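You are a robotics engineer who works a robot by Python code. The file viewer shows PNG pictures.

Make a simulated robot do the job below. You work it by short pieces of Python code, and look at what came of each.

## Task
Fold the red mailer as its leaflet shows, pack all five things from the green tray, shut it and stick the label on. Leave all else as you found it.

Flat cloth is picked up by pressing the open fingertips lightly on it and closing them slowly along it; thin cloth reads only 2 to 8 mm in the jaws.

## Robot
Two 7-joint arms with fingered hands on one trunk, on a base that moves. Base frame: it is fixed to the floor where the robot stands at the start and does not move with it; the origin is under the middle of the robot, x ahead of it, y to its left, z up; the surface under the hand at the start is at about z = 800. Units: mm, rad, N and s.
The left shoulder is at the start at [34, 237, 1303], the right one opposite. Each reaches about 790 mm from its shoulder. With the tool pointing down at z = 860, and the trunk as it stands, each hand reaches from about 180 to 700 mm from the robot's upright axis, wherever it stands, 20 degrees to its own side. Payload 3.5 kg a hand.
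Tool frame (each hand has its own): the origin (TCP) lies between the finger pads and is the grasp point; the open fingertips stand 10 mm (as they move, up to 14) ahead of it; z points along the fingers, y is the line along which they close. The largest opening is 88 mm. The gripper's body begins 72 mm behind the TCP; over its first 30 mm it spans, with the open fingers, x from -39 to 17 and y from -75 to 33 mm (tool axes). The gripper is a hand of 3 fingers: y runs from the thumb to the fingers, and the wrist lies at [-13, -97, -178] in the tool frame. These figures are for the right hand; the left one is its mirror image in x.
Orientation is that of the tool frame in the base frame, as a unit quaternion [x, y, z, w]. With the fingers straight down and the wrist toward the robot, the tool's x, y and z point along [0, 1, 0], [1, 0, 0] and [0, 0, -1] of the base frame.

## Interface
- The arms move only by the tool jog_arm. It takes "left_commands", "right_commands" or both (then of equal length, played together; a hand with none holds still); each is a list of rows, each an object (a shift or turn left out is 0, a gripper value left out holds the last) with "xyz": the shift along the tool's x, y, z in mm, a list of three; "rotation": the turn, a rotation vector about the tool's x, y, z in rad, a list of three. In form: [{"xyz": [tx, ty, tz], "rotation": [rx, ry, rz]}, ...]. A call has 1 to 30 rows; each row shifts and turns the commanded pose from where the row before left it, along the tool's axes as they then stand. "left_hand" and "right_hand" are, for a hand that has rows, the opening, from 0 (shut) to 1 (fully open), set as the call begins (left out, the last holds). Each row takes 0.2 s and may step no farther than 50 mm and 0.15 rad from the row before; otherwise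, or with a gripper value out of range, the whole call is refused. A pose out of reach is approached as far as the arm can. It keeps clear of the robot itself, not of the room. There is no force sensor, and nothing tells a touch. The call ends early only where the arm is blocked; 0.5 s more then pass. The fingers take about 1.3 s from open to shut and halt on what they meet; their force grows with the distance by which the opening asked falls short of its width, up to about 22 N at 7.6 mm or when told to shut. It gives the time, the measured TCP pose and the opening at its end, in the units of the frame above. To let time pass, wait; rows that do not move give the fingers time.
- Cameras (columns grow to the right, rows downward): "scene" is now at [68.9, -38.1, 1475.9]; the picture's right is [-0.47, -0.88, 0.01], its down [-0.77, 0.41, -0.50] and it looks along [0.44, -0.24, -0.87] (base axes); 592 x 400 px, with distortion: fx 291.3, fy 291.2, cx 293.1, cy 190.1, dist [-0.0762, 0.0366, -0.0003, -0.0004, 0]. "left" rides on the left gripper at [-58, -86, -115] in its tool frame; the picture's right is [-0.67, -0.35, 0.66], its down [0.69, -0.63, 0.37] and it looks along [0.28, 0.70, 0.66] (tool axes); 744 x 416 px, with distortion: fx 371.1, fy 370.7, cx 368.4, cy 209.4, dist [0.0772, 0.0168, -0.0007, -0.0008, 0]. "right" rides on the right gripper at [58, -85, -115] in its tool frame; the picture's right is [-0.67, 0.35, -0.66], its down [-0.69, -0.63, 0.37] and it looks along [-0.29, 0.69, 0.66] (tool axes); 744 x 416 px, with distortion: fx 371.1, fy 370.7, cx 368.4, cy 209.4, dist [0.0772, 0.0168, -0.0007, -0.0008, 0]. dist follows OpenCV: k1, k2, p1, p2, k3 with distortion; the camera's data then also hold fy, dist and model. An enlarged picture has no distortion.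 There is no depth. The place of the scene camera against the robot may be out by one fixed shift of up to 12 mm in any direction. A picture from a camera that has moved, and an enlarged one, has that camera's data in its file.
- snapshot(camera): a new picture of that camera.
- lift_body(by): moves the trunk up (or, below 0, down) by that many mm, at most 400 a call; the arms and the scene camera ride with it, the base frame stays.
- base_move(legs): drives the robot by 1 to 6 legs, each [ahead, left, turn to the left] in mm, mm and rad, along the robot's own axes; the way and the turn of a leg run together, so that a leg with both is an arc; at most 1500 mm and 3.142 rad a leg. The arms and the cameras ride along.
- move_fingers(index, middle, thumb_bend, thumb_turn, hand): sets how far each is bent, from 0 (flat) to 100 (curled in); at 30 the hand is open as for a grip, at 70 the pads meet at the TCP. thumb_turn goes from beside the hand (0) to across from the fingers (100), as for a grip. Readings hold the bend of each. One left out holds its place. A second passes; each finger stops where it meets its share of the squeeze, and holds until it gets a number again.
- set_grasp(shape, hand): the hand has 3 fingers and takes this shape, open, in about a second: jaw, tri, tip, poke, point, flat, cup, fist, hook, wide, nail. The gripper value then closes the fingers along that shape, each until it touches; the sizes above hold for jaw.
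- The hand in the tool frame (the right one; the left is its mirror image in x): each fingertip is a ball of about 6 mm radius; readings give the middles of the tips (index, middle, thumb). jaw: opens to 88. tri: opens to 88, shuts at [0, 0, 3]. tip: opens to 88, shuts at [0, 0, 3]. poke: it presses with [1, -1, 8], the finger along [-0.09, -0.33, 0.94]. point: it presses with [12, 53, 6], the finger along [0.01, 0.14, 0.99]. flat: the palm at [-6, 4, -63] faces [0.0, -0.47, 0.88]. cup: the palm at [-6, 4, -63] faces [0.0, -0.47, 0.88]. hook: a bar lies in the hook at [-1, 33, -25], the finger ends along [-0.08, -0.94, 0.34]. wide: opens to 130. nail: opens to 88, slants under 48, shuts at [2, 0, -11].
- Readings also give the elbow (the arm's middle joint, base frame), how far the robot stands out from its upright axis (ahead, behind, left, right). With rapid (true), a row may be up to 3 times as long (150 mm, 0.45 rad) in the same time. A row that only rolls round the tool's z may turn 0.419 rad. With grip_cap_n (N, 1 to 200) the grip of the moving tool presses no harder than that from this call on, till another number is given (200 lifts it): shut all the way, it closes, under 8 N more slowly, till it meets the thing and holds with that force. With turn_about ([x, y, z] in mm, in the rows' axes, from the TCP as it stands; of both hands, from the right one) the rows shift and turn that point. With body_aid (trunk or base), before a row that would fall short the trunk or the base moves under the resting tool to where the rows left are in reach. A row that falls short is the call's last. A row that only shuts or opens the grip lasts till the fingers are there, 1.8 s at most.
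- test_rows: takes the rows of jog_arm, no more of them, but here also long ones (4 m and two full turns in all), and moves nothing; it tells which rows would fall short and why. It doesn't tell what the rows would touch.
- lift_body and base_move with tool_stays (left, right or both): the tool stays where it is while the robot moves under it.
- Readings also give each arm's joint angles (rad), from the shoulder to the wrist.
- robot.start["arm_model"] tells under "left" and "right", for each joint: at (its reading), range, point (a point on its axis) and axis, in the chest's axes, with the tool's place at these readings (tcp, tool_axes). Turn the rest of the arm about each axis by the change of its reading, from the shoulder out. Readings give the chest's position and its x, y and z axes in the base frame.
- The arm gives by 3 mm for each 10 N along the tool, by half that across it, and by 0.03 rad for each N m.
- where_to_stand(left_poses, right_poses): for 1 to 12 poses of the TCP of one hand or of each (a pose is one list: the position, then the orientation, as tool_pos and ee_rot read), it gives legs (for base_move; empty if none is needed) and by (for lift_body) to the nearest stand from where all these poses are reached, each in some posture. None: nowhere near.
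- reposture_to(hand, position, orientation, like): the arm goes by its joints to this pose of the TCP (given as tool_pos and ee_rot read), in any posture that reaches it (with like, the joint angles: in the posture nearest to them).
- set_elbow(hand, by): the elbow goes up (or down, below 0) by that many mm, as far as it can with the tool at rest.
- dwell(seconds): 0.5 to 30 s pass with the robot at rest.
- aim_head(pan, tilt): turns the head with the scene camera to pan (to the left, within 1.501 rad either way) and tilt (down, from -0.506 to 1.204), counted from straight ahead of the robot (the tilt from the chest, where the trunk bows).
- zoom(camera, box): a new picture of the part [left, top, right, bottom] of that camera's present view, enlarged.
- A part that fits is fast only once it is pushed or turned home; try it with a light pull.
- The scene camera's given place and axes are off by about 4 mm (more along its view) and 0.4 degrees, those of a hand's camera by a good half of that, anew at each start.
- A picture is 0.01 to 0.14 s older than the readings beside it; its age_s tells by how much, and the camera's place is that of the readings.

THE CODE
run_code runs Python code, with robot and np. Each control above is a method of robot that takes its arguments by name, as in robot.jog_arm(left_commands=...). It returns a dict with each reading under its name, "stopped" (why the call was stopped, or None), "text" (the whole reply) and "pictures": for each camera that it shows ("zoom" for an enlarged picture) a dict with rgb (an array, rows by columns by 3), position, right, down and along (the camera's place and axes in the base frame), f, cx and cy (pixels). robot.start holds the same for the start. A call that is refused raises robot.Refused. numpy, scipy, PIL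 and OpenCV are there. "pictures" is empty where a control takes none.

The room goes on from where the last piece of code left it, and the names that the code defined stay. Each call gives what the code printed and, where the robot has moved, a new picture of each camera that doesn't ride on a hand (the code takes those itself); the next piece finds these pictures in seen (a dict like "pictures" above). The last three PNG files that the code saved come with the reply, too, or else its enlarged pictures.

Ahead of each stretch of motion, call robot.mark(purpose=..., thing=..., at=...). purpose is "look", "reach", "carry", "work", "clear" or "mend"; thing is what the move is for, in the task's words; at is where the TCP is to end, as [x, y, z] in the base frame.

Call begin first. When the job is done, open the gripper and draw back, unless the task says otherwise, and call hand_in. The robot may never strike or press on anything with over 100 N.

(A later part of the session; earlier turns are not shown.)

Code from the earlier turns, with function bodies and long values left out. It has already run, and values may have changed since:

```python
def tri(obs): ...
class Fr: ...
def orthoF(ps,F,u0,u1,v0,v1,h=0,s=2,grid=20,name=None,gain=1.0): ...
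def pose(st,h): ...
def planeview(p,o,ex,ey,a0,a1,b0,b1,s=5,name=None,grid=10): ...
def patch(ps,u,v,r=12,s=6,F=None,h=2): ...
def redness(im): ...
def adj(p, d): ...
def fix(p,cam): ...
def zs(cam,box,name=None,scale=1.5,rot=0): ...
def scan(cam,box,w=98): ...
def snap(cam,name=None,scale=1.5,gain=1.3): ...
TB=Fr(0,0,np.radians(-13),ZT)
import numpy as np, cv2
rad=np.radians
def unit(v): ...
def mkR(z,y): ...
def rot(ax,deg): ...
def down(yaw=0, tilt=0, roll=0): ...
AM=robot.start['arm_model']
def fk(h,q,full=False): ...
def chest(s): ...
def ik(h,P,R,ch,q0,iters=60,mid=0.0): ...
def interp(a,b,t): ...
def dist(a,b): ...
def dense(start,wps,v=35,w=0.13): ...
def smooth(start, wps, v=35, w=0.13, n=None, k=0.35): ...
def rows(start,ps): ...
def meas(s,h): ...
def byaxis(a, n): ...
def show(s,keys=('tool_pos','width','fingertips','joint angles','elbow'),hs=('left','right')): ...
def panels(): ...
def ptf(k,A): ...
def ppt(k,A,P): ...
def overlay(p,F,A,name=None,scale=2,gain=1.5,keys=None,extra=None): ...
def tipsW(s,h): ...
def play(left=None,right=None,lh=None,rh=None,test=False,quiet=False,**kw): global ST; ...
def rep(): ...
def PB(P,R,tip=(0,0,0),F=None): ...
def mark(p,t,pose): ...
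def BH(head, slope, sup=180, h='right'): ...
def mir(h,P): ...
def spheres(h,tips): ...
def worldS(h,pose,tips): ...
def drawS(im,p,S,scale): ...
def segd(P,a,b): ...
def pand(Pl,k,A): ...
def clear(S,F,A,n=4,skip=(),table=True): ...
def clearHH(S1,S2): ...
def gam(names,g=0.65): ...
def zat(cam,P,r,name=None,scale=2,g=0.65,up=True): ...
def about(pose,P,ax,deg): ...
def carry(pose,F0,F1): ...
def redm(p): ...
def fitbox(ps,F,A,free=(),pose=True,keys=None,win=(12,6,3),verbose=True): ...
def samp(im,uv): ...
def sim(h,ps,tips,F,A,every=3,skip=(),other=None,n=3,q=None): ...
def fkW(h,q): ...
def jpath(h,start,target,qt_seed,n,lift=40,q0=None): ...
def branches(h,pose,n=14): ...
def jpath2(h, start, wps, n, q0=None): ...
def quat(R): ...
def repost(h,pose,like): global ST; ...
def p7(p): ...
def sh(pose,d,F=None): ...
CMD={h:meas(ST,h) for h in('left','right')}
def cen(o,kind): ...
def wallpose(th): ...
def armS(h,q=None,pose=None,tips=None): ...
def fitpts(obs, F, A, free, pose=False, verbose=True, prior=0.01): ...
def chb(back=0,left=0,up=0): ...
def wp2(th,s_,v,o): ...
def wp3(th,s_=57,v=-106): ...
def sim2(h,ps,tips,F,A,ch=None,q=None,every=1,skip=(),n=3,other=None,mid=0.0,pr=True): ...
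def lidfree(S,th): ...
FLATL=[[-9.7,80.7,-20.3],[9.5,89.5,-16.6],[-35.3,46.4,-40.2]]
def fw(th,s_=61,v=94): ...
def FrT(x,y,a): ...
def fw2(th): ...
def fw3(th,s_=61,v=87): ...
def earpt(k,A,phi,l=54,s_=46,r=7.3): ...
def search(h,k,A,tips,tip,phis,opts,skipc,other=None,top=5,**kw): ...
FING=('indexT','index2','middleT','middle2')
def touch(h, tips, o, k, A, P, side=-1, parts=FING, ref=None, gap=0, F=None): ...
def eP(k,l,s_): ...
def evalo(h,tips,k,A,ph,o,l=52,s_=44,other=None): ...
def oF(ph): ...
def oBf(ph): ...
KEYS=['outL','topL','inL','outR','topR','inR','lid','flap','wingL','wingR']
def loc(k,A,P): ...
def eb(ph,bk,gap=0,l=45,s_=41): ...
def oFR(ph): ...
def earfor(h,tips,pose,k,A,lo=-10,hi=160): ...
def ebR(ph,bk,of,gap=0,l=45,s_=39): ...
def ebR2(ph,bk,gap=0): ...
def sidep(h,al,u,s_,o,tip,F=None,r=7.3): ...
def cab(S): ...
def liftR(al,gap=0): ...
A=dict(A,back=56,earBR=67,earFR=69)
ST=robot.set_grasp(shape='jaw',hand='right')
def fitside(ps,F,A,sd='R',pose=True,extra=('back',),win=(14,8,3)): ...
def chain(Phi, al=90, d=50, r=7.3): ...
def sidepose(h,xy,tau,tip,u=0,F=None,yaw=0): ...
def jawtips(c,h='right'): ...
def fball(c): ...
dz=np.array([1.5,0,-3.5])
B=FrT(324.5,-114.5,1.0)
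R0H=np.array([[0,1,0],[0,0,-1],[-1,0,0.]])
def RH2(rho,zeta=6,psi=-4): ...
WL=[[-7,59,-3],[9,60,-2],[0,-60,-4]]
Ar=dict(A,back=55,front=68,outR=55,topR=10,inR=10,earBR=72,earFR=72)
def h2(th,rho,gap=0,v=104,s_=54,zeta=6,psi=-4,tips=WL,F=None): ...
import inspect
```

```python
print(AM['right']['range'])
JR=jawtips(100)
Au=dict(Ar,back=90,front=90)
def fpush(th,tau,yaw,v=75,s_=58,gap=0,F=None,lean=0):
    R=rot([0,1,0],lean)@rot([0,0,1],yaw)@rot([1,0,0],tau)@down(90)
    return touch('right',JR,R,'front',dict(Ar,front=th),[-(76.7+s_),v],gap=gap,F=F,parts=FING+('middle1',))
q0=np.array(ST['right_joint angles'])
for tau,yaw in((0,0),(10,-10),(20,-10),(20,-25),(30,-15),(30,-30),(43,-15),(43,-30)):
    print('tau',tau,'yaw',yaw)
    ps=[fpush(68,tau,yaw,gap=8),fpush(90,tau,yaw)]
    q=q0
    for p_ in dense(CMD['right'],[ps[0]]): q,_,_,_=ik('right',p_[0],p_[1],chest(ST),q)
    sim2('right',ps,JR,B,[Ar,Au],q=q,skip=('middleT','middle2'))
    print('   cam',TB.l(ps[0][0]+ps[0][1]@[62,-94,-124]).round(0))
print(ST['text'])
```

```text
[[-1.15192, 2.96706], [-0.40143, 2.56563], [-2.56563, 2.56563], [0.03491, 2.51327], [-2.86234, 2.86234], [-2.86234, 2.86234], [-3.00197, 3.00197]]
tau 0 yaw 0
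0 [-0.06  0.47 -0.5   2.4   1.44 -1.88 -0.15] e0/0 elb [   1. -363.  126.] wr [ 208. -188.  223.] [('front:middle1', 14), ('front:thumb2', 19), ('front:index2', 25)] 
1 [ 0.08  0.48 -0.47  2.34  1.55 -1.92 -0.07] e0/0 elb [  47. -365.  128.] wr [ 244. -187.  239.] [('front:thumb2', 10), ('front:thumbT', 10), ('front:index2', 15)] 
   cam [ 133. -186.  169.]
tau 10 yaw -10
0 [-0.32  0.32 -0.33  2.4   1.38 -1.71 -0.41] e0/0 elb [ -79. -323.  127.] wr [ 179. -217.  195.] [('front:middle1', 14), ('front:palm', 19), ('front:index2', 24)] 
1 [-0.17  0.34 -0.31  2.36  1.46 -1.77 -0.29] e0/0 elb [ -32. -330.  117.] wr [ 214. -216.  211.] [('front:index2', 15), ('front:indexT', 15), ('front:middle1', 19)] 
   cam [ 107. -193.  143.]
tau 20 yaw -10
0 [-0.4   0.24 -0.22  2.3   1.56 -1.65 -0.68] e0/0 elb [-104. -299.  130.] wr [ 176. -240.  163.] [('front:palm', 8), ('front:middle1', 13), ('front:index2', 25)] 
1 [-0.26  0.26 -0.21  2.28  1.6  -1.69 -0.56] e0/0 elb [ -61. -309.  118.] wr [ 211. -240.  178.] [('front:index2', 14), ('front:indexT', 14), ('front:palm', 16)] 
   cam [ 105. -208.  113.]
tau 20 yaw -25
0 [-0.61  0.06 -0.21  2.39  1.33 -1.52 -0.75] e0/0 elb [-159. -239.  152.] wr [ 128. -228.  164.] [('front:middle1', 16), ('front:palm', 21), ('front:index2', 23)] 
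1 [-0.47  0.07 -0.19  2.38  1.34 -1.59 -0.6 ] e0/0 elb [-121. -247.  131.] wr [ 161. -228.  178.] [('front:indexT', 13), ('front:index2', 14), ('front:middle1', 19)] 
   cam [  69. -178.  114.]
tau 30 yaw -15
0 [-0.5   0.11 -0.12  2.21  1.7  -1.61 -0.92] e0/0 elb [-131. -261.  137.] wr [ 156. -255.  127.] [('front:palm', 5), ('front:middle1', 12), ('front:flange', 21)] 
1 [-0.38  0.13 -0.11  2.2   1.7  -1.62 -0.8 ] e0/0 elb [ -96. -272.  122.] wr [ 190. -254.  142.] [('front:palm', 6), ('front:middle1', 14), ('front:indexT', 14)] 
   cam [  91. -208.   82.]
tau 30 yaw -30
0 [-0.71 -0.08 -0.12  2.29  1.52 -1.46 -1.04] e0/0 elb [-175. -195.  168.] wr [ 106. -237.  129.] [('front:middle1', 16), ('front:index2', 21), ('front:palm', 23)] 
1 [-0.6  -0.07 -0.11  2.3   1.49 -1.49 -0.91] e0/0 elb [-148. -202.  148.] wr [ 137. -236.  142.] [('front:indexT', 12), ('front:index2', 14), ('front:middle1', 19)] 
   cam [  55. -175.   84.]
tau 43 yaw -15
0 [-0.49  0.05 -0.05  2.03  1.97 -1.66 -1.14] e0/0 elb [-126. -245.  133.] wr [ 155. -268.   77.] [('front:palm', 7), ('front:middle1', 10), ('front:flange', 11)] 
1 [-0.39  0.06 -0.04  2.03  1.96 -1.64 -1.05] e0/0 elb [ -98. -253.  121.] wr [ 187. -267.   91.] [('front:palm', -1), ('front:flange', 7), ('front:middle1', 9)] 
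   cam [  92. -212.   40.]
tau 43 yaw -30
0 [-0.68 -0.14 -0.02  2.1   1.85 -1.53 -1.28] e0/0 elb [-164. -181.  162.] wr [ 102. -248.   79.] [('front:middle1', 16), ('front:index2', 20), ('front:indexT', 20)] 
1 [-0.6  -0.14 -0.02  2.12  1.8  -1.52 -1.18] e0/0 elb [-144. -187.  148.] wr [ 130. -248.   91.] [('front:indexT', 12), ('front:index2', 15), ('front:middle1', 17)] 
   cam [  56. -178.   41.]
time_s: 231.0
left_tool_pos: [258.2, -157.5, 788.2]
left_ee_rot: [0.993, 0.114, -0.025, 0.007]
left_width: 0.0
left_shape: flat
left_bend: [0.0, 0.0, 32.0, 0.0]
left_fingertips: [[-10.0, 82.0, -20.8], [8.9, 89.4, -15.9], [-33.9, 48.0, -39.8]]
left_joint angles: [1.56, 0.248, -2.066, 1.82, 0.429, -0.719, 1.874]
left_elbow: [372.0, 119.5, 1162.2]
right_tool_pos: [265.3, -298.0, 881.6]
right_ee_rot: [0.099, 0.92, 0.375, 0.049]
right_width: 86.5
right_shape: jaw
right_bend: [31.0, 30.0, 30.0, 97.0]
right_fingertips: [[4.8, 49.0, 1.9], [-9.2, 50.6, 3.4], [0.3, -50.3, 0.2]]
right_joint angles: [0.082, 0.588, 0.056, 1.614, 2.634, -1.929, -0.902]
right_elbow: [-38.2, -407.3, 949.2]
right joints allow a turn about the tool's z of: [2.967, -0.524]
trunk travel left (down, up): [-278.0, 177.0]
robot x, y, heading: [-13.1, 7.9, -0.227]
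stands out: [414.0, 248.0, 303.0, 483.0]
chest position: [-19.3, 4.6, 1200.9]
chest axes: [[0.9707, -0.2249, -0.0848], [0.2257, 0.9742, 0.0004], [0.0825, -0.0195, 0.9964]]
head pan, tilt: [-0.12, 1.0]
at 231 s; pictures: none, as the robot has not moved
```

```python
dzv=np.array(dz,float); print(dz)
r0=CMD['right']
Rt=lambda tau:rot([1,0,0],tau)@down(90)
fb=fball(100)
print('ball now',B.l(r0[0]+r0[1]@fb).round(1))
rw=[PB([0,-135,118],Rt(35),fb),PB([-12,-197,112],Rt(24),fb),PB([-70,-210,100],Rt(16),fb),PB([-128,-150,85],Rt(10),fb),PB([-130,-40,66],Rt(8),fb),sh(fpush(68,8,0,gap=9),dzv)]
RP=smooth(r0,rw,v=38)
print(len(RP),B.l(rw[-1][0]+rw[-1][1]@np.array(JR[1])).round(1))
q,SR=sim2('right',RP,JR,B,Ar,every=1)
l0=CMD['left']
stg=sh(h2(54,30,gap=5),[0,105,0])
print('staging',B.l(stg[0]).round(0),B.l(stg[0]+stg[1]@np.array(WL[1])).round(0))
l1=sh(l0,[0,4,30]); l2=sh(l0,[0,40,105])
mid=interp(l2,stg,0.55); mid=sh(mid,[-15,25,62])
LP=smooth(l0,[l1,l2,mid,stg],v=38)
print(len(LP))
q,SL=sim2('left',LP,FLATL,B,Ar,every=1)
sim2('left',[stg,h2(54,30,gap=5)],WL,B,Ar,q=q);
```

```text
[ 1.5  0.  -3.5]
ball now [  0.9 -75.3 108.6]
15 [-121.4   75.6   38.2]
0 [ 0.1   0.65  0.05  1.59  2.64 -1.96 -0.88] e0/0 elb [  57. -420.  162.] wr [ 343. -439.  155.] [('inR:palm', -9), ('inR:thumb1', 2), ('topR:thumb2', 4)] 
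1 [ 0.1   0.74  0.08  1.58  2.67 -2.   -0.86] e0/0 elb [  57. -441.  180.] wr [ 343. -467.  178.] [('inR:index1', 9), ('inR:palm', 10), ('inR:middle1', 12)] 
2 [ 0.09  0.82  0.1   1.57  2.68 -2.03 -0.85] e0/0 elb [  54. -459.  198.] wr [ 339. -493.  198.] [('inR:index2', 3), ('inR:middle2', 4), ('inR:index1', 4)] 
3 [ 0.05  0.89  0.13  1.57  2.67 -2.06 -0.85] e0/0 elb [  45. -474.  214.] wr [ 330. -515.  216.] [('inR:middleT', 3), ('inR:indexT', 4), ('inR:middle2', 4)] 
4 [-0.07  0.92  0.19  1.68  2.62 -2.05 -0.85] e0/0 elb [  14. -482.  223.] wr [ 299. -519.  229.] [('inR:middleT', 18), ('inR:middle2', 18), ('inR:index2', 19)] 
5 [-0.2   0.91  0.26  1.84  2.54 -2.01 -0.84] e0/0 elb [ -21. -481.  225.] wr [ 265. -504.  235.] [('inR:middle2', 14), ('inR:middleT', 14), ('inR:index2', 17)] 
6 [-0.29  0.87  0.28  2.    2.43 -1.96 -0.8 ] e0/0 elb [ -47. -472.  220.] wr [ 239. -474.  238.] [('inR:middle1', 13), ('inR:middle2', 13), ('inR:middleT', 15)] 
7 [-0.34  0.81  0.26  2.14  2.32 -1.92 -0.75] e0/0 elb [ -66. -460.  213.] wr [ 220. -439.  238.] [('inR:palm', 22), ('front:middleT', 24), ('earFR:middleT', 25)] 
8 [-0.34  0.76  0.19  2.23  2.2  -1.88 -0.68] e0/0 elb [ -68. -447.  200.] wr [ 213. -402.  235.] [('front:middleT', 11), ('earFR:middleT', 15), ('front:middle2', 16)] 
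9 [-0.31  0.71  0.1   2.3   2.08 -1.86 -0.61] e0/0 elb [ -63. -434.  185.] wr [ 212. -366.  231.] [('front:middleT', 10), ('front:middle2', 12), ('front:indexT', 23)] 
10 [-0.28  0.65 -0.    2.34  1.95 -1.84 -0.54] e0/0 elb [ -57. -418.  170.] wr [ 211. -330.  225.] [('front:middle2', 9), ('front:middleT', 10), ('front:index2', 24)] 
11 [-0.24  0.57 -0.11  2.37  1.83 -1.84 -0.48] e0/0 elb [ -50. -398.  154.] wr [ 210. -295.  218.] [('front:middle2', 8), ('front:middleT', 13), ('front:thumb2', 18)] 
12 [-0.22  0.49 -0.22  2.37  1.7  -1.84 -0.44] e0/0 elb [ -44. -375.  139.] wr [ 210. -261.  209.] [('front:middle2', 8), ('front:middleT', 17), ('front:thumb2', 19)] 
13 [-0.19  0.41 -0.32  2.35  1.58 -1.84 -0.41] e0/0 elb [ -40. -350.  126.] wr [ 209. -227.  201.] [('front:middle2', 7), ('front:middle1', 13), ('front:thumb1', 18)] 
14 [-0.19  0.37 -0.36  2.34  1.52 -1.84 -0.4 ] e0/0 elb [ -38. -337.  121.] wr [ 209. -212.  197.] [('front:middle2', 7), ('front:middle1', 10), ('front:palm', 15)] 
staging [ 72. 207.  64.] [119. 210.  27.]
19
0 [ 1.66  0.23 -2.09  1.83  0.55 -0.66  1.85] e0/0 elb [337. 188. 393.] wr [269.  -0. 186.] [('base:middleT', 5), ('table:middleT', 7), ('base:indexT', 10)] 
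1 [ 1.75  0.31 -2.08  1.95  0.59 -0.67  1.86] e0/0 elb [340. 202. 427.] wr [268.  14. 221.] [('base:middleT', 40), ('table:middleT', 42), ('base:indexT', 45)] 
2 [ 1.82  0.4  -2.07  2.07  0.61 -0.66  1.87] e0/0 elb [339. 223. 458.] wr [270.  33. 254.] [('front:thumbT', 66), ('front:thumb2', 66), ('front:thumb1', 70)] 
3 [ 1.79  0.54 -2.05  2.13  0.58 -0.61  1.9 ] e0/0 elb [338. 264. 461.] wr [280.  61. 266.] [('earFL:palm', 74), ('earFL:thumb1', 78), ('earBL:palm', 83)] 
4 [ 1.74  0.65 -2.02  2.16  0.54 -0.56  1.93] e0/0 elb [333. 300. 455.] wr [288.  86. 269.] [('earBL:palm', 74), ('earFL:palm', 74), ('earFL:thumb1', 79)] 
5 [ 1.68  0.75 -1.99  2.18  0.51 -0.5   1.95] e0/0 elb [325. 332. 446.] wr [296. 108. 268.] [('earBL:palm', 68), ('earFL:palm', 76), ('earBL:middle1', 79)] 
6 [ 1.62  0.84 -1.96  2.19  0.48 -0.44  1.98] e0/0 elb [314. 362. 436.] wr [302. 131. 266.] [('earBL:palm', 66), ('earBL:middle1', 67), ('earBL:middle2', 69)] 
7 [ 1.55  0.92 -1.92  2.19  0.46 -0.38  2.01] e0/0 elb [301. 388. 427.] wr [306. 152. 263.] [('earBL:middle2', 58), ('earBL:middle1', 59), ('earBL:middleT', 64)] 
8 [ 1.48  1.   -1.88  2.2   0.44 -0.32  2.04] e0/0 elb [287. 412. 418.] wr [309. 173. 259.] [('earBL:middle2', 48), ('earBL:middleT', 50), ('earBL:middle1', 56)] 
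9 [ 1.41  1.07 -1.83  2.19  0.43 -0.27  2.07] e0/0 elb [271. 431. 407.] wr [312. 192. 253.] [('earBL:middleT', 40), ('earBL:middle2', 40), ('wingL:middleT', 55)] 
10 [ 1.32  1.12 -1.76  2.18  0.42 -0.21  2.1 ] e0/0 elb [256. 448. 394.] wr [313. 209. 244.] [('earBL:middleT', 34), ('earBL:middle2', 37), ('wingL:middleT', 46)] 
11 [ 1.21  1.15 -1.69  2.15  0.41 -0.16  2.14] e0/0 elb [241. 461. 378.] wr [314. 224. 233.] [('earBL:middleT', 35), ('wingL:middleT', 35), ('earBL:middle2', 38)] 
12 [ 1.1   1.16 -1.6   2.12  0.4  -0.12  2.18] e0/0 elb [227. 470. 360.] wr [315. 236. 218.] [('wingL:middleT', 23), ('wingL:middle2', 31), ('wingL:indexT', 40)] 
13 [ 0.98  1.16 -1.51  2.07  0.4  -0.08  2.21] e0/0 elb [213. 475. 340.] wr [316. 246. 200.] [('wingL:middleT', 19), ('wingL:indexT', 25), ('wingL:middle2', 28)] 
14 [ 0.87  1.14 -1.43  2.02  0.41 -0.04  2.24] e0/0 elb [200. 478. 319.] wr [316. 254. 181.] [('wingL:indexT', 22), ('wingL:index2', 29), ('wingL:middleT', 29)] 
15 [ 0.77  1.11 -1.35  1.97  0.42 -0.01  2.26] e0/0 elb [187. 479. 299.] wr [315. 261. 162.] [('wingL:indexT', 33), ('wingL:index2', 38), ('wingL:middleT', 47)] 
16 [ 0.68  1.08 -1.27  1.92  0.44  0.01  2.29] e0/0 elb [174. 477. 280.] wr [314. 266. 144.] [('table:middleT', 31), ('table:middle2', 34), ('wingL:indexT', 50)] 
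17 [ 0.6   1.05 -1.21  1.87  0.47  0.04  2.31] e0/0 elb [163. 474. 263.] wr [312. 270. 127.] [('table:middleT', 14), ('table:middle2', 17), ('table:middle1', 34)] 
18 [ 0.57  1.03 -1.18  1.85  0.48  0.04  2.32] e0/0 elb [158. 473. 255.] wr [312. 271. 120.] [('table:middleT', 6), ('table:middle2', 10), ('table:middle1', 27)] 
0 [ 0.57  1.03 -1.18  1.85  0.48  0.04  2.32] e0/0 elb [158. 473. 255.] wr [312. 271. 120.] [('table:middleT', 20), ('table:middle2', 21), ('table:middle1', 29)] 
1 [ 0.54  0.71 -1.07  1.81  0.5  -0.27  2.33] e0/0 elb [169. 405. 190.] wr [313. 166. 120.] [('earBL:thumb1', 0), ('earBL:index2', 6), ('back:index2', 6)]
at 231 s; pictures: none, as the robot has not moved
```

```python
MJ=np.array(JR[1])
fp=lambda u,v=75,h=56:sh(PB([u,v,h],Rt(8),MJ),dzv)
rw=[PB([0,-135,118],Rt(35),fb),PB([-14,-198,112],Rt(24),fb),PB([-72,-208,100],Rt(16),fb),PB([-134,-145,88],Rt(10),fb),PB([-137,-40,70],Rt(8),fb),fp(-123)]
RP=smooth(r0,rw,v=38)
q,SR=sim2('right',RP,JR,B,Ar,every=2)
for th,rho,g in((54,30,4),(54,30,0),(54,25,4),(54,35,4),(66,26,0),(78,21,0),(90,15,0),(90,8,0)):
    for v_ in(104,109):
        p_=h2(th,rho,gap=g,v=v_); print(th,rho,g,v_,clear(worldS('left',p_,WL),B,dict(Ar,back=max(th,55),front=min(90,68+(th-54)*1.2)),4,skip=FING))
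stg=sh(h2(54,30,gap=5),[0,78,4])
l1=sh(l0,[0,4,30]); l2=sh(l0,[0,45,85])
mid=interp(l2,stg,0.62); mid=sh(mid,[-22,30,42])
LP=smooth(l0,[l1,l2,mid,stg],v=38)
print(len(LP),len(RP))
q,SL=sim2('left',LP,FLATL,B,Ar,every=1)
LP2=[l0]*3+LP
play(LP2,RP,test=True)
```

```text
0 [ 0.1   0.65  0.05  1.59  2.64 -1.96 -0.88] e0/0 elb [  57. -421.  163.] wr [ 343. -440.  156.] [('inR:palm', -10), ('inR:thumb1', 3), ('topR:thumb2', 5)] 
2 [ 0.08  0.83  0.1   1.57  2.68 -2.04 -0.85] e0/0 elb [  52. -462.  201.] wr [ 337. -498.  201.] [('inR:index2', -2), ('inR:middle2', -1), ('inR:index1', 6)] 
4 [-0.12  0.93  0.22  1.73  2.6  -2.04 -0.85] e0/0 elb [   1. -483.  225.] wr [ 286. -516.  231.] [('inR:middle2', 19), ('inR:middleT', 19), ('inR:index2', 19)] 
6 [-0.33  0.85  0.29  2.08  2.39 -1.94 -0.78] e0/0 elb [ -61. -467.  219.] wr [ 226. -458.  240.] [('inR:middle1', 25), ('inR:middle2', 28), ('inR:middleT', 30)] 
8 [-0.35  0.73  0.15  2.3   2.14 -1.86 -0.64] e0/0 elb [ -72. -440.  194.] wr [ 206. -380.  236.] [('front:middleT', 17), ('front:middle2', 21), ('front:indexT', 30)] 
10 [-0.26  0.61 -0.08  2.39  1.87 -1.83 -0.48] e0/0 elb [ -55. -407.  161.] wr [ 205. -303.  226.] [('front:middle2', 15), ('front:middleT', 16), ('front:thumb2', 24)] 
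12 [-0.18  0.44 -0.32  2.39  1.61 -1.84 -0.35] e0/0 elb [ -34. -359.  129.] wr [ 208. -229.  214.] [('front:middle2', 9), ('front:middleT', 16), ('front:thumb2', 20)] 
13 [-0.16  0.4  -0.36  2.38  1.55 -1.84 -0.33] e0/0 elb [ -30. -347.  123.] wr [ 209. -212.  211.] [('front:middle2', 8), ('front:middleT', 16), ('front:thumb2', 19)] 
54 30 4 104 [('earBL:thumb1', 1), ('wingL:index1', 9), ('earBL:thumb2', 12), ('earBL:index1', 12)]
54 30 4 109 [('earBL:thumb1', 4), ('wingL:index1', 12), ('earBL:thumb2', 12), ('earBL:index1', 17)]
54 30 0 104 [('earBL:thumb1', 5), ('wingL:index1', 9), ('earBL:index1', 11), ('earBL:palm', 11)]
54 30 0 109 [('earBL:thumb1', 8), ('wingL:index1', 12), ('earBL:index1', 15), ('earBL:palm', 16)]
54 25 4 104 [('earBL:thumb1', 1), ('wingL:index1', 10), ('earBL:thumb2', 11), ('earBL:index1', 12)]
54 25 4 109 [('earBL:thumb1', 4), ('earBL:thumb2', 11), ('wingL:index1', 13), ('earBL:index1', 17)]
54 35 4 104 [('earBL:thumb1', 4), ('wingL:index1', 8), ('earBL:index1', 12), ('earBL:palm', 12)]
54 35 4 109 [('earBL:thumb1', 7), ('wingL:index1', 11), ('earBL:thumb2', 14), ('earBL:index1', 16)]
66 26 0 104 [('wingL:index1', 7), ('earBL:thumb1', 10), ('earBL:index1', 11), ('earBL:palm', 13)]
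66 26 0 109 [('wingL:index1', 11), ('earBL:thumb1', 13), ('earBL:index1', 15), ('earBL:palm', 18)]
78 21 0 104 [('wingL:index1', 6), ('earBL:index1', 12), ('back:index1', 13), ('earBL:palm', 14)]
78 21 0 109 [('wingL:index1', 9), ('earBL:index1', 16), ('back:index1', 18), ('earBL:palm', 19)]
90 15 0 104 [('wingL:index1', 6), ('earBL:index1', 13), ('back:index1', 14), ('earFL:thumb2', 15)]
90 15 0 109 [('wingL:index1', 9), ('earFL:thumb2', 14), ('earBL:index1', 17), ('back:index1', 19)]
90 8 0 104 [('earFL:thumb2', 1), ('wingL:index1', 7), ('earBL:index1', 12), ('back:index1', 14)]
90 8 0 109 [('earFL:thumb2', 0), ('wingL:index1', 10), ('earFL:thumbT', 10), ('earBL:index1', 17)]
19 14
0 [ 1.66  0.23 -2.09  1.83  0.55 -0.66  1.85] e0/0 elb [337. 188. 393.] wr [269.  -0. 186.] [('base:middleT', 5), ('table:middleT', 7), ('base:indexT', 9)] 
1 [ 1.73  0.32 -2.08  1.96  0.57 -0.68  1.86] e0/0 elb [340. 206. 423.] wr [268.  18. 218.] [('base:middleT', 36), ('table:middleT', 38), ('base:indexT', 41)] 
2 [ 1.76  0.44 -2.07  2.06  0.56 -0.66  1.88] e0/0 elb [341. 239. 442.] wr [273.  45. 241.] [('earFL:palm', 61), ('earFL:thumb1', 61), ('base:middleT', 62)] 
3 [ 1.71  0.55 -2.05  2.1   0.52 -0.61  1.91] e0/0 elb [339. 276. 438.] wr [281.  70. 245.] [('earFL:palm', 56), ('earFL:thumb1', 59), ('earBL:palm', 66)] 
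4 [ 1.65  0.65 -2.02  2.12  0.48 -0.56  1.94] e0/0 elb [333. 308. 429.] wr [289.  92. 245.] [('earFL:palm', 54), ('earBL:palm', 56), ('earFL:thumb1', 58)] 
5 [ 1.59  0.74 -1.98  2.13  0.44 -0.5   1.97] e0/0 elb [325. 338. 419.] wr [295. 112. 243.] [('earBL:palm', 48), ('earFL:palm', 55), ('earFL:thumb1', 58)] 
6 [ 1.52  0.82 -1.94  2.14  0.42 -0.45  1.99] e0/0 elb [314. 364. 408.] wr [300. 132. 239.] [('earBL:palm', 45), ('earBL:middle1', 47), ('earBL:middle2', 52)] 
7 [ 1.45  0.89 -1.9   2.14  0.39 -0.39  2.03] e0/0 elb [301. 388. 398.] wr [304. 151. 235.] [('earBL:middle1', 36), ('earBL:middle2', 38), ('earBL:palm', 47)] 
8 [ 1.38  0.96 -1.84  2.14  0.37 -0.34  2.06] e0/0 elb [286. 410. 387.] wr [306. 170. 231.] [('earBL:middle2', 27), ('earBL:middle1', 29), ('earBL:middleT', 37)] 
9 [ 1.3   1.02 -1.78  2.14  0.36 -0.28  2.1 ] e0/0 elb [271. 429. 376.] wr [308. 187. 225.] [('earBL:middle2', 17), ('earBL:middleT', 22), ('earBL:middle1', 28)] 
10 [ 1.21  1.06 -1.72  2.13  0.35 -0.24  2.13] e0/0 elb [255. 444. 365.] wr [308. 203. 218.] [('earBL:middle2', 11), ('earBL:middleT', 12), ('earBL:indexT', 26)] 
11 [ 1.12  1.1  -1.64  2.12  0.34 -0.19  2.17] e0/0 elb [240. 456. 352.] wr [309. 216. 210.] [('earBL:middleT', 13), ('earBL:middle2', 16), ('earBL:indexT', 22)] 
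12 [ 1.02  1.11 -1.56  2.09  0.34 -0.15  2.21] e0/0 elb [225. 465. 338.] wr [309. 227. 200.] [('wingL:middleT', 19), ('earBL:middleT', 22), ('earBL:indexT', 25)] 
13 [ 0.93  1.11 -1.48  2.06  0.34 -0.12  2.25] e0/0 elb [212. 470. 321.] wr [309. 235. 187.] [('wingL:middleT', 17), ('wingL:indexT', 22), ('wingL:middle2', 26)] 
14 [ 0.83  1.09 -1.4   2.02  0.35 -0.1   2.29] e0/0 elb [200. 471. 302.] wr [311. 240. 172.] [('wingL:indexT', 16), ('wingL:index2', 23), ('wingL:middleT', 24)] 
15 [ 0.74  1.06 -1.32  1.97  0.37 -0.08  2.32] e0/0 elb [189. 470. 283.] wr [312. 242. 158.] [('wingL:indexT', 22), ('wingL:index2', 27), ('wingL:middleT', 37)] 
16 [ 0.66  1.02 -1.25  1.92  0.39 -0.06  2.36] e0/0 elb [178. 467. 265.] wr [312. 244. 143.] [('table:middleT', 29), ('table:middle2', 33), ('wingL:indexT', 35)] 
17 [ 0.59  0.98 -1.18  1.88  0.41 -0.06  2.39] e0/0 elb [167. 462. 248.] wr [312. 244. 130.] [('table:middleT', 16), ('table:middle2', 20), ('table:middle1', 36)] 
18 [ 0.56  0.96 -1.15  1.86  0.42 -0.05  2.41] e0/0 elb [162. 460. 240.] wr [312. 244. 124.] [('table:middleT', 10), ('table:middle2', 14), ('table:middle1', 31)] 
every row is in reach
left fingertips at the last pose, as now bent (base frame): [[476.0, -21.0, 837.0], [472.0, -23.0, 817.0], [464.0, -2.0, 877.0]]
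right fingertips at the last pose, as now bent (base frame): [[174.0, -83.0, 858.0], [189.0, -84.0, 857.0], [158.0, -180.0, 843.0]]
at 231 s; pictures: scene
```

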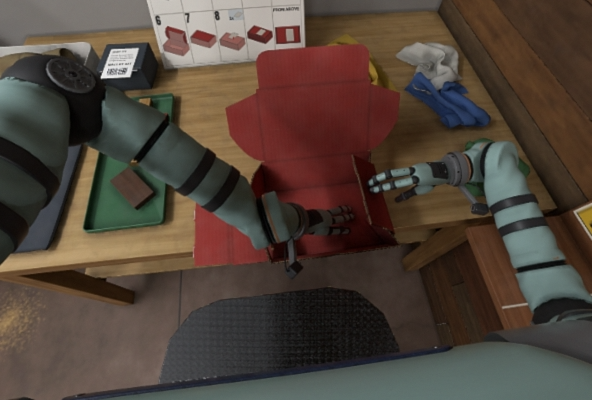

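```python
rw=[PB([0,-138,116],Rt(35),fb),PB([-14,-206,108],Rt(24),fb),PB([-72,-216,98],Rt(16),fb),PB([-134,-148,88],Rt(10),fb),PB([-137,-40,70],Rt(8),fb),fp(-123)]
RP=smooth(r0,rw,v=36)
stg=sh(h2(54,32,gap=4),[0,80,5])
mid=sh(interp(l2,stg,0.62),[-22,32,50])
LP=smooth(l0,[l1,l2,mid,stg],v=42,w=0.145)
LP2=[l0]*3+LP
RP=smooth(r0,rw,n=len(LP2)-2)
print(len(LP2),len(RP))
_,SL=sim2('left',LP2,FLATL,B,Ar,pr=False); _,SR=sim2('right',RP+[RP[-1]]*2,JR,B,Ar,pr=False)
print([clearHH(a,b) for a,b in zip(SL,SR)][::2])
print(min(clear(s,B,Ar,1)[0][1] for s in SL[5:]))
mark('reach','front and back walls of the red mailer',RP[-1])
play(LP2,RP)
ST=robot.set_grasp(shape='wide',hand='left'); rep()
p=zs('scene',[200,30,520,300]); overlay(p,B,Ar,'a.png',scale=1.5,keys=['base','front','back','lid','earBL','earFL','earFR','earBR','outR','inR','outL'])
pl=snap('left','b.png'); pr_=snap('right','c.png')
```

```text
20 18
[('index2', 'indexT', 89), ('index2', 'indexT', 129), ('indexT', 'middleT', 166), ('indexT', 'middleT', 225), ('thumbT', 'middle2', 250), ('thumbT', 'middle2', 260), ('thumbT', 'middle2', 261), ('thumb2', 'middle2', 253), ('thumb1', 'middle2', 230), ('palm', 'middle2', 229)]
11
left B [ 70.3 180.6  72.7] err [-1.3 -1.   0.8] rot [ 0.1  0.1 -0.2] w 0.0 bend [0.0, 0.0, 32.0, 0.0]
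    tips [[146.6, 199.5, 40.0], [142.6, 197.0, 19.6], [131.6, 215.5, 80.1]] tool [[-10.0, 82.0, -20.8], [8.9, 89.4, -15.9], [-33.9, 48.0, -39.8]] 
    q [0.578, 0.99, -1.157, 1.897, 0.513, -0.079, 2.377] elb [165. 462. 248.]
right B [-129.6   26.9   54.8] err [0.7 1.8 6.3] rot [ 1.1 -0.5 -0.4] w 86.5 bend [31.0, 30.0, 30.0, 97.0]
    tips [[-134.1, 75.6, 60.6], [-119.1, 75.7, 59.1], [-130.1, -22.7, 46.7]] tool [[4.8, 49.0, 1.9], [-10.2, 48.9, 3.5], [0.3, -50.3, 0.2]] 
    q [-0.183, 0.36, -0.342, 2.402, 1.559, -1.885, -0.333] elb [ -37. -337.  120.]
left B [ 70.3 180.6  72.6] err [-1.3 -1.   0.7] rot [ 0.1  0.1 -0.2] w 107.7 bend [14.0, 15.0, 2.0, 77.0]
    tips [[132.7, 190.4, 40.9], [127.9, 192.8, 28.0], [22.7, 186.5, 114.8]] tool [[-4.8, 69.7, -10.9], [8.9, 72.4, -11.5], [-9.9, -62.7, -6.9]] 
    q [0.578, 0.99, -1.157, 1.897, 0.513, -0.079, 2.377] elb [165. 462. 248.]
right B [-129.5   26.8   54.7] err [0.8 1.7 6.2] rot [ 1.1 -0.5 -0.2] w 86.5 bend [31.0, 30.0, 30.0, 97.0]
    tips [[-134.2, 75.5, 60.5], [-119.2, 75.6, 59.0], [-130.0, -22.8, 46.6]] tool [[4.8, 49.0, 1.9], [-10.2, 48.9, 3.5], [0.3, -50.3, 0.2]] 
    q [-0.183, 0.36, -0.342, 2.402, 1.559, -1.885, -0.333] elb [ -37. -337.  120.]
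at 237 s; pictures: scene, a.png, b.png, c.png
```

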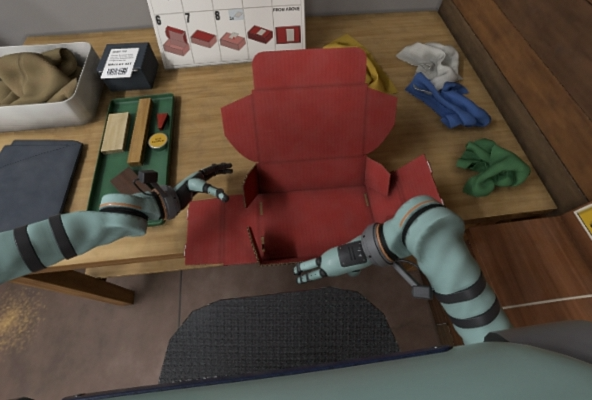

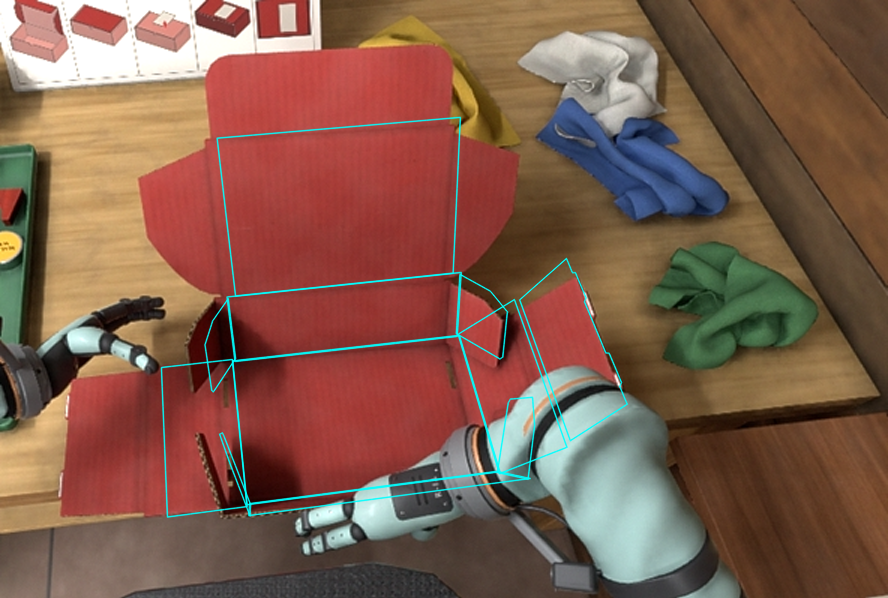

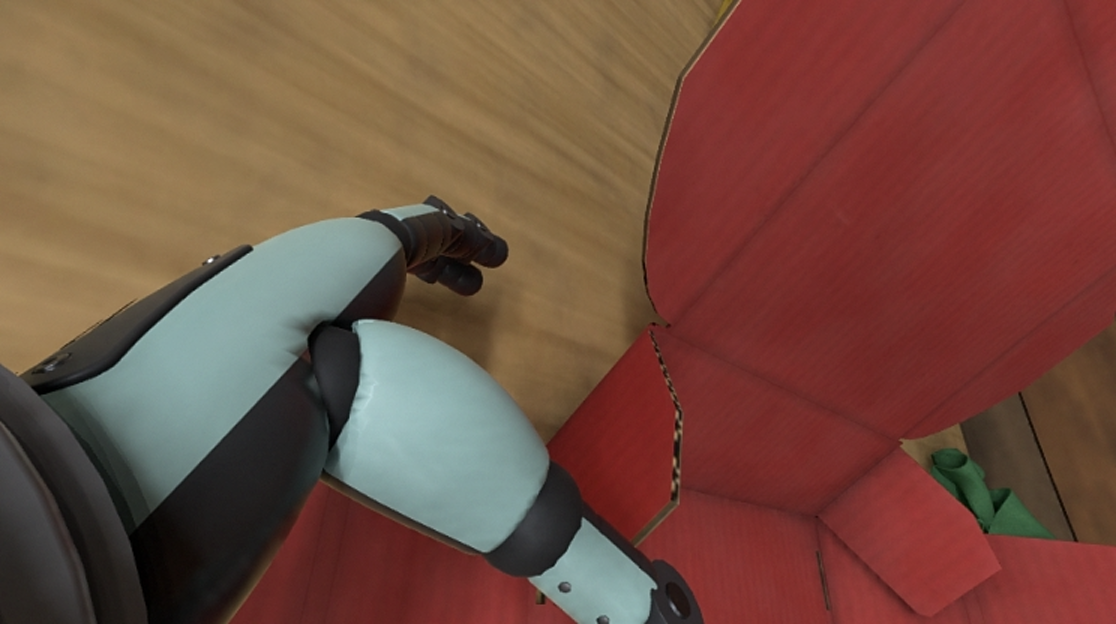

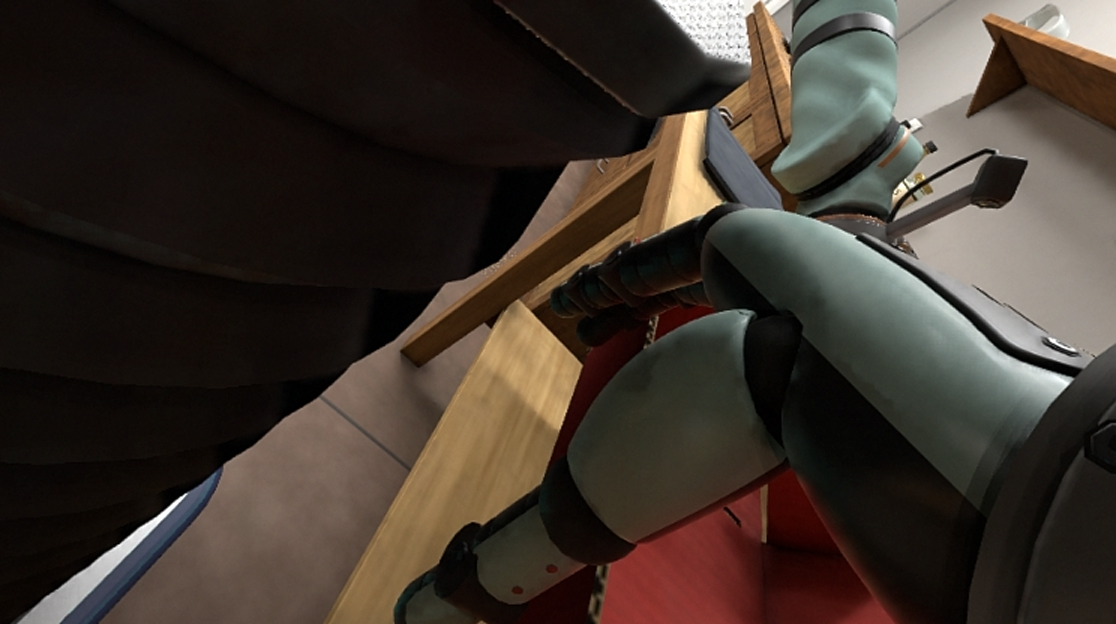

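```python
p=zs('scene',[170,30,490,300]); pl=snap('left')
B1=Fr(*B.w([0,9,0])[:2],B.a,B.o[2]); A1=dict(Ar,outR=42,topR=8,inR=8,earBL=66,earFL=66)
print(KEYS)
B1,A1=fitbox([p,pl],B1,A1,free=('back','lid','front','earBL','earFL','earBR','outR','inR'),pose=True,keys=KEYS,win=(16,8,3))
overlay(p,B1,A1,'a.png',scale=2); overlay(pl,B1,A1,'b.png',scale=1.5)
```

```text
['outL', 'topL', 'inL', 'outR', 'topR', 'inR', 'lid', 'flap', 'wingL', 'wingR']
fit n 250 med 0.6 TB [320.4 -97.8] ang -0.98 {'back': np.float64(59.8), 'lid': np.float64(-5.0), 'front': np.float64(68.0), 'earBL': np.float64(66.0), 'earFL': np.float64(66.0), 'earBR': np.float64(72.0), 'outR': np.float64(48.0), 'inR': np.float64(3.0)}
at 237 s; pictures: a.png, b.png
```

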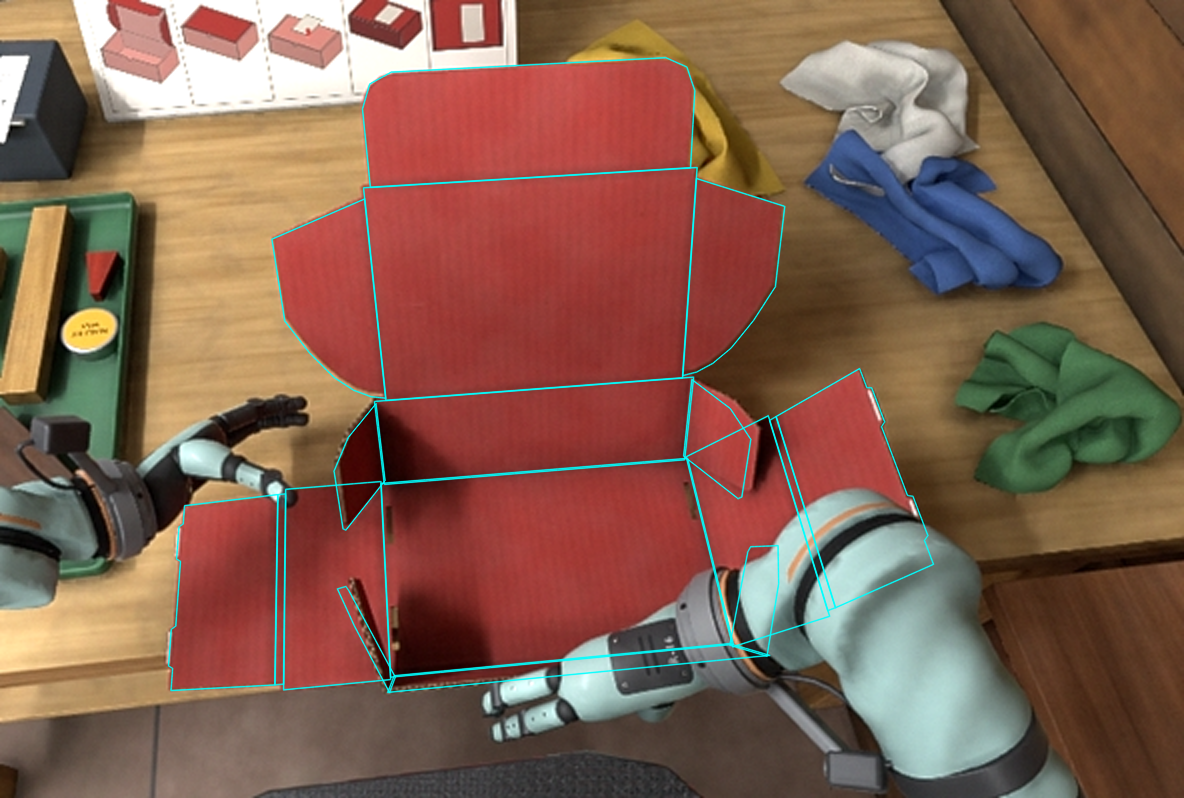

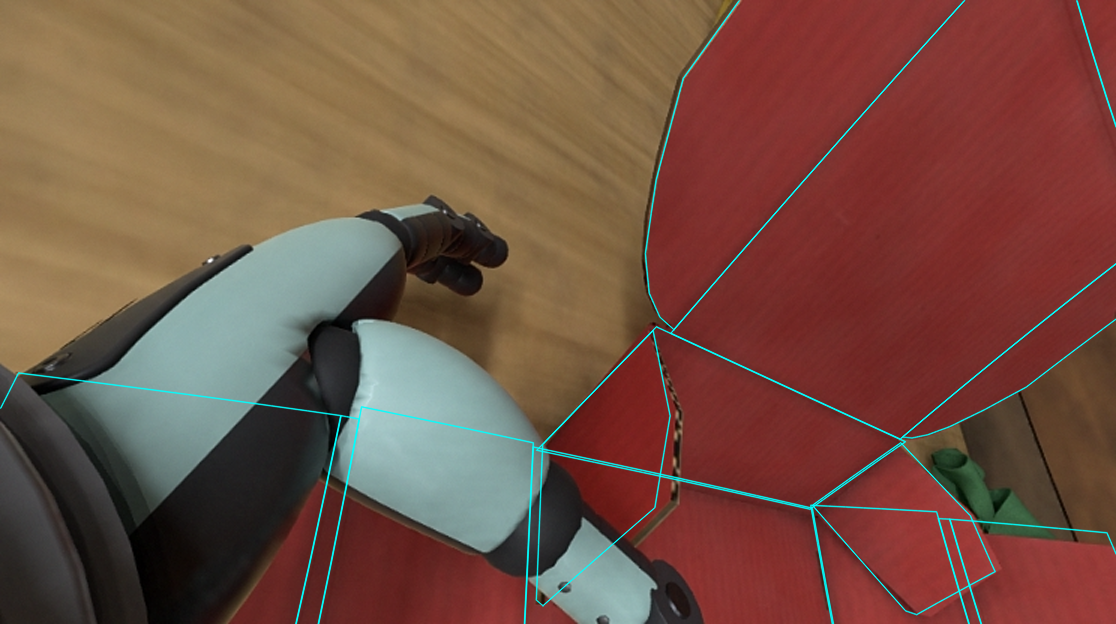

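```python
B=B1; A=dict(A1,earBL=70,earFL=73,earBR=68,earFR=70,topR=5.5,inR=5.5,back=59,lid=-4); Ar=dict(A)
t=h2(57,30,gap=2,v=106)
LP=smooth(CMD['left'],[sh(t,[2,30,0]),t],v=22)
print(len(LP))
sim2('left',LP,WL,B,A)
mark('reach','back wall of the red mailer',t)
play(LP+[t],None,lh=0.82)
pl=snap('left'); overlay(pl,B,A,'b.png',scale=1.5,keys=['earBL','earFL','back','wingL'])
```

```text
4
0 [ 0.59  0.94 -1.16  1.87  0.5  -0.09  2.37] e0/0 elb [169. 456. 239.] wr [314. 234. 128.] [('table:middleT', 26), ('wingL:indexT', 26), ('table:middle2', 26)] 
1 [ 0.6   0.88 -1.16  1.85  0.49 -0.12  2.36] e0/0 elb [175. 443. 228.] wr [316. 215. 125.] [('back:indexT', 15), ('earBL:indexT', 15), ('earBL:middleT', 16)] 
2 [ 0.59  0.82 -1.14  1.84  0.48 -0.18  2.36] e0/0 elb [177. 430. 215.] wr [315. 194. 124.] [('earBL:index2', 6), ('back:index2', 6), ('earBL:middle2', 8)] 
3 [ 0.58  0.79 -1.13  1.84  0.48 -0.2   2.37] e0/0 elb [177. 423. 209.] wr [314. 185. 124.] [('earBL:index2', 4), ('back:index2', 4), ('earBL:thumb1', 5)] 
left B [ 65.7 104.4  68.3] err [-1.3  0.6 -0.3] rot [-0.1  0.  -0. ] w 105.9 bend [24.0, 24.0, 0.0, 100.0]
    tips [[119.1, 106.3, 43.4], [113.6, 107.4, 30.8], [13.5, 109.0, 98.7]] tool [[-4.6, 58.7, -3.0], [9.0, 60.2, -2.4], [0.1, -60.4, -4.0]] 
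    q [0.569, 0.805, -1.126, 1.855, 0.496, -0.199, 2.346] elb [176. 422. 213.]
right B [-126.     5.5   54.7] err [0.7 1.6 6.2] rot [ 1.1 -0.5 -0.2] w 86.5 bend [31.0, 30.0, 30.0, 97.0]
    tips [[-132.3, 54.0, 60.5], [-117.3, 54.6, 59.0], [-124.7, -44.1, 46.6]] tool [[4.8, 49.0, 1.9], [-10.2, 48.9, 3.5], [0.3, -50.3, 0.2]] 
    q [-0.183, 0.36, -0.342, 2.402, 1.559, -1.885, -0.333] elb [ -37. -337.  120.]
at 239 s; pictures: scene, b.png
```

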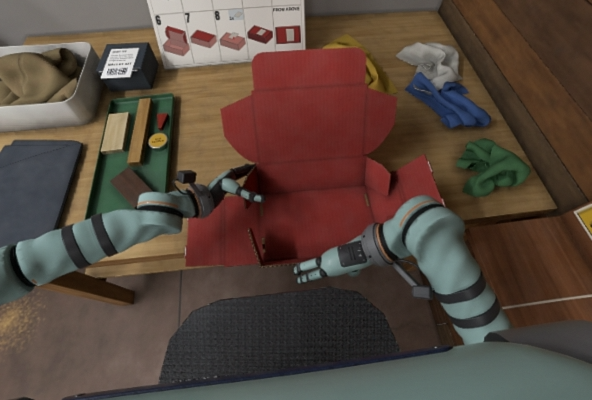

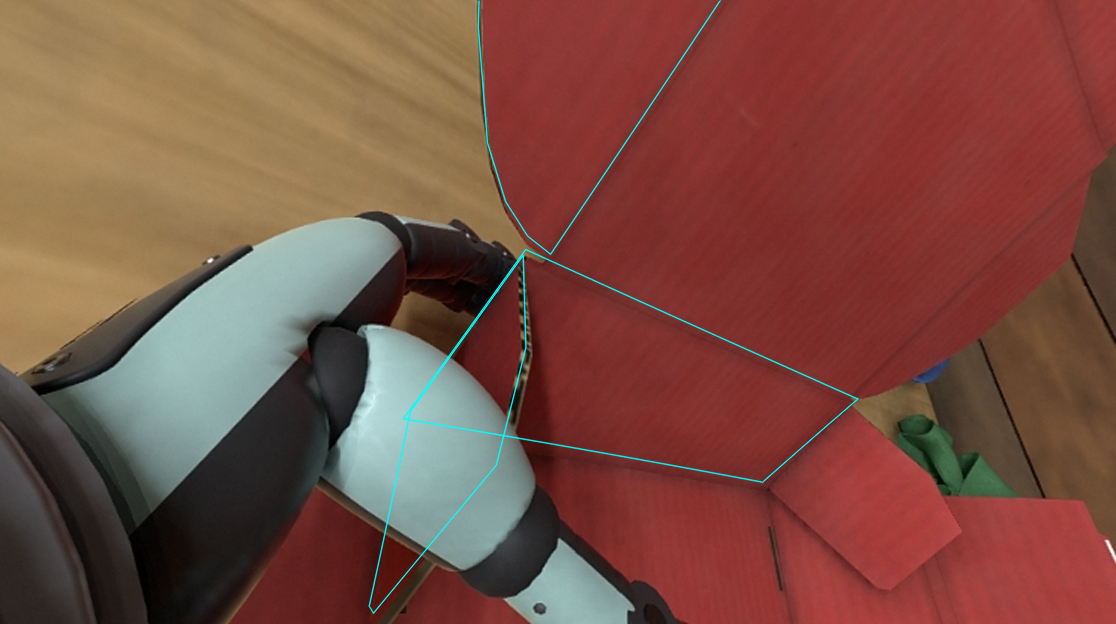

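```python
WL=[[-4.6,58.7,-3.0],[9.0,60.2,-2.4],[0.1,-60.4,-4.0]]
def shF(F,du,dv=0): return Fr(*F.w([du,dv,0])[:2],F.a,F.o[2])
def fpu(th,F,v=75): 
    u=-76.7-73*np.cos(rad(th))-1.1-7.5
    return sh(PB([u-2.3,v,51],Rt(8),MJ,F),[0,0,0])
seq=[(59,30,66,0,68),(64,28,73,0,75),(69,26,81,0.5,75),(74,23.5,88,1.5,75),(79,21,90,3,75),(84,18.5,90,4.5,75),(88,16,90,5.5,75),(89.5,15,90,6,75)]
LP=[h2(a,b,v=106,tips=WL,F=shF(B,d)) for a,b,c,d,v in seq]; RP=[fpu(c,shF(B,d),v) for a,b,c,d,v in seq]
As=[dict(A,back=a,front=max(c,68)) for a,b,c,d,v in seq]; Fs=[shF(B,s[3]) for s in seq]
_,SR=sim2('right',RP,JR,Fs,As,every=3); sim2('left',LP,WL,Fs,As,every=2,skip=FING,other=SR)
mark('work','front and back walls of the red mailer',LP[-1])
play(LP,RP)
B=Fs[-1]; A=As[-1]
p=zs('scene',[170,30,490,300]); pl=snap('left'); pr_=snap('right')
overlay(p,B,A,'a.png',scale=2); overlay(pl,B,A,'b.png',scale=1.5); overlay(pr_,B,A,'c.png',scale=1.5)
```

```text
0 [-0.18  0.32 -0.38  2.38  1.49 -1.88 -0.32] e0/0 elb [ -37. -321.  117.] wr [ 205. -198.  210.] [('front:middle2', 4), ('front:middleT', 13), ('front:thumb2', 14)] 
3 [-0.08  0.3  -0.37  2.3   1.51 -1.89 -0.29] e0/0 elb [  -5. -317.  111.] wr [ 234. -192.  210.] [('front:middle2', 1), ('front:middleT', 5), ('front:middle1', 12)] 
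6 [-0.06  0.3  -0.36  2.28  1.52 -1.89 -0.29] e0/0 elb [   1. -317.  111.] wr [ 240. -192.  210.] [('front:middle2', 1), ('front:middleT', 4), ('front:thumb2', 12)] 
7 [-0.06  0.3  -0.36  2.28  1.52 -1.89 -0.29] e0/0 elb [   2. -317.  111.] wr [ 241. -192.  210.] [('front:middle2', 1), ('front:middleT', 4), ('front:thumb2', 12)] 
0 [ 0.57  0.79 -1.12  1.86  0.5  -0.22  2.35] e0/0 elb [175. 424. 209.] wr [311. 185. 128.] [('wingL:index1', 9), ('earBL:thumb1', 9), ('earBL:index1', 12)] ('thumbT', 'middle2', 121)
2 [ 0.5   0.79 -1.08  1.89  0.42 -0.21  2.31] e0/0 elb [159. 426. 199.] wr [299. 186. 125.] [('wingL:index1', 8), ('earBL:index1', 12), ('earBL:thumb1', 14)] ('thumbT', 'middle2', 90)
4 [ 0.44  0.77 -1.04  1.89  0.34 -0.16  2.25] e0/0 elb [142. 425. 188.] wr [288. 188. 116.] [('wingL:index1', 7), ('earBL:index1', 13), ('back:index1', 15)] ('thumbT', 'middle2', 68)
6 [ 0.38  0.75 -1.    1.88  0.25 -0.09  2.18] e0/0 elb [127. 422. 179.] wr [279. 190. 106.] [('wingL:index1', 6), ('earBL:index1', 14), ('back:index1', 15)] ('thumbT', 'middle2', 58)
7 [ 0.37  0.74 -1.    1.88  0.23 -0.08  2.16] e0/0 elb [124. 421. 177.] wr [278. 190. 103.] [('wingL:index1', 6), ('earBL:index1', 14), ('back:index1', 15)] ('thumbT', 'middle2', 57)
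left B [ 35.6 105.6  72.5] err [-1.5  0.2  0.4] rot [-0.2  0.2  0. ] w 107.4 bend [25.0, 24.0, 0.0, 100.0]
    tips [[93.2, 105.4, 63.2], [91.5, 106.6, 48.4], [-22.4, 112.1, 88.6]] tool [[-5.8, 58.0, -2.8], [9.0, 60.2, -2.4], [0.1, -60.4, -4.0]] 
    q [0.361, 0.754, -0.998, 1.888, 0.166, -0.072, 2.229] elb [123. 421. 181.]
right B [-89.7  26.4  54.3] err [0.7 1.3 7.3] rot [ 1.2 -0.6 -0.2] w 86.5 bend [31.0, 30.0, 30.0, 97.0]
    tips [[-94.3, 75.1, 60.2], [-80.0, 76.7, 59.1], [-90.1, -23.2, 46.1]] tool [[4.8, 49.0, 1.9], [-9.5, 50.4, 3.4], [0.3, -50.3, 0.2]] 
    q [-0.065, 0.297, -0.365, 2.302, 1.52, -1.885, -0.283] elb [   2. -317.  110.]
at 241 s; pictures: scene, a.png, b.png, c.png
```

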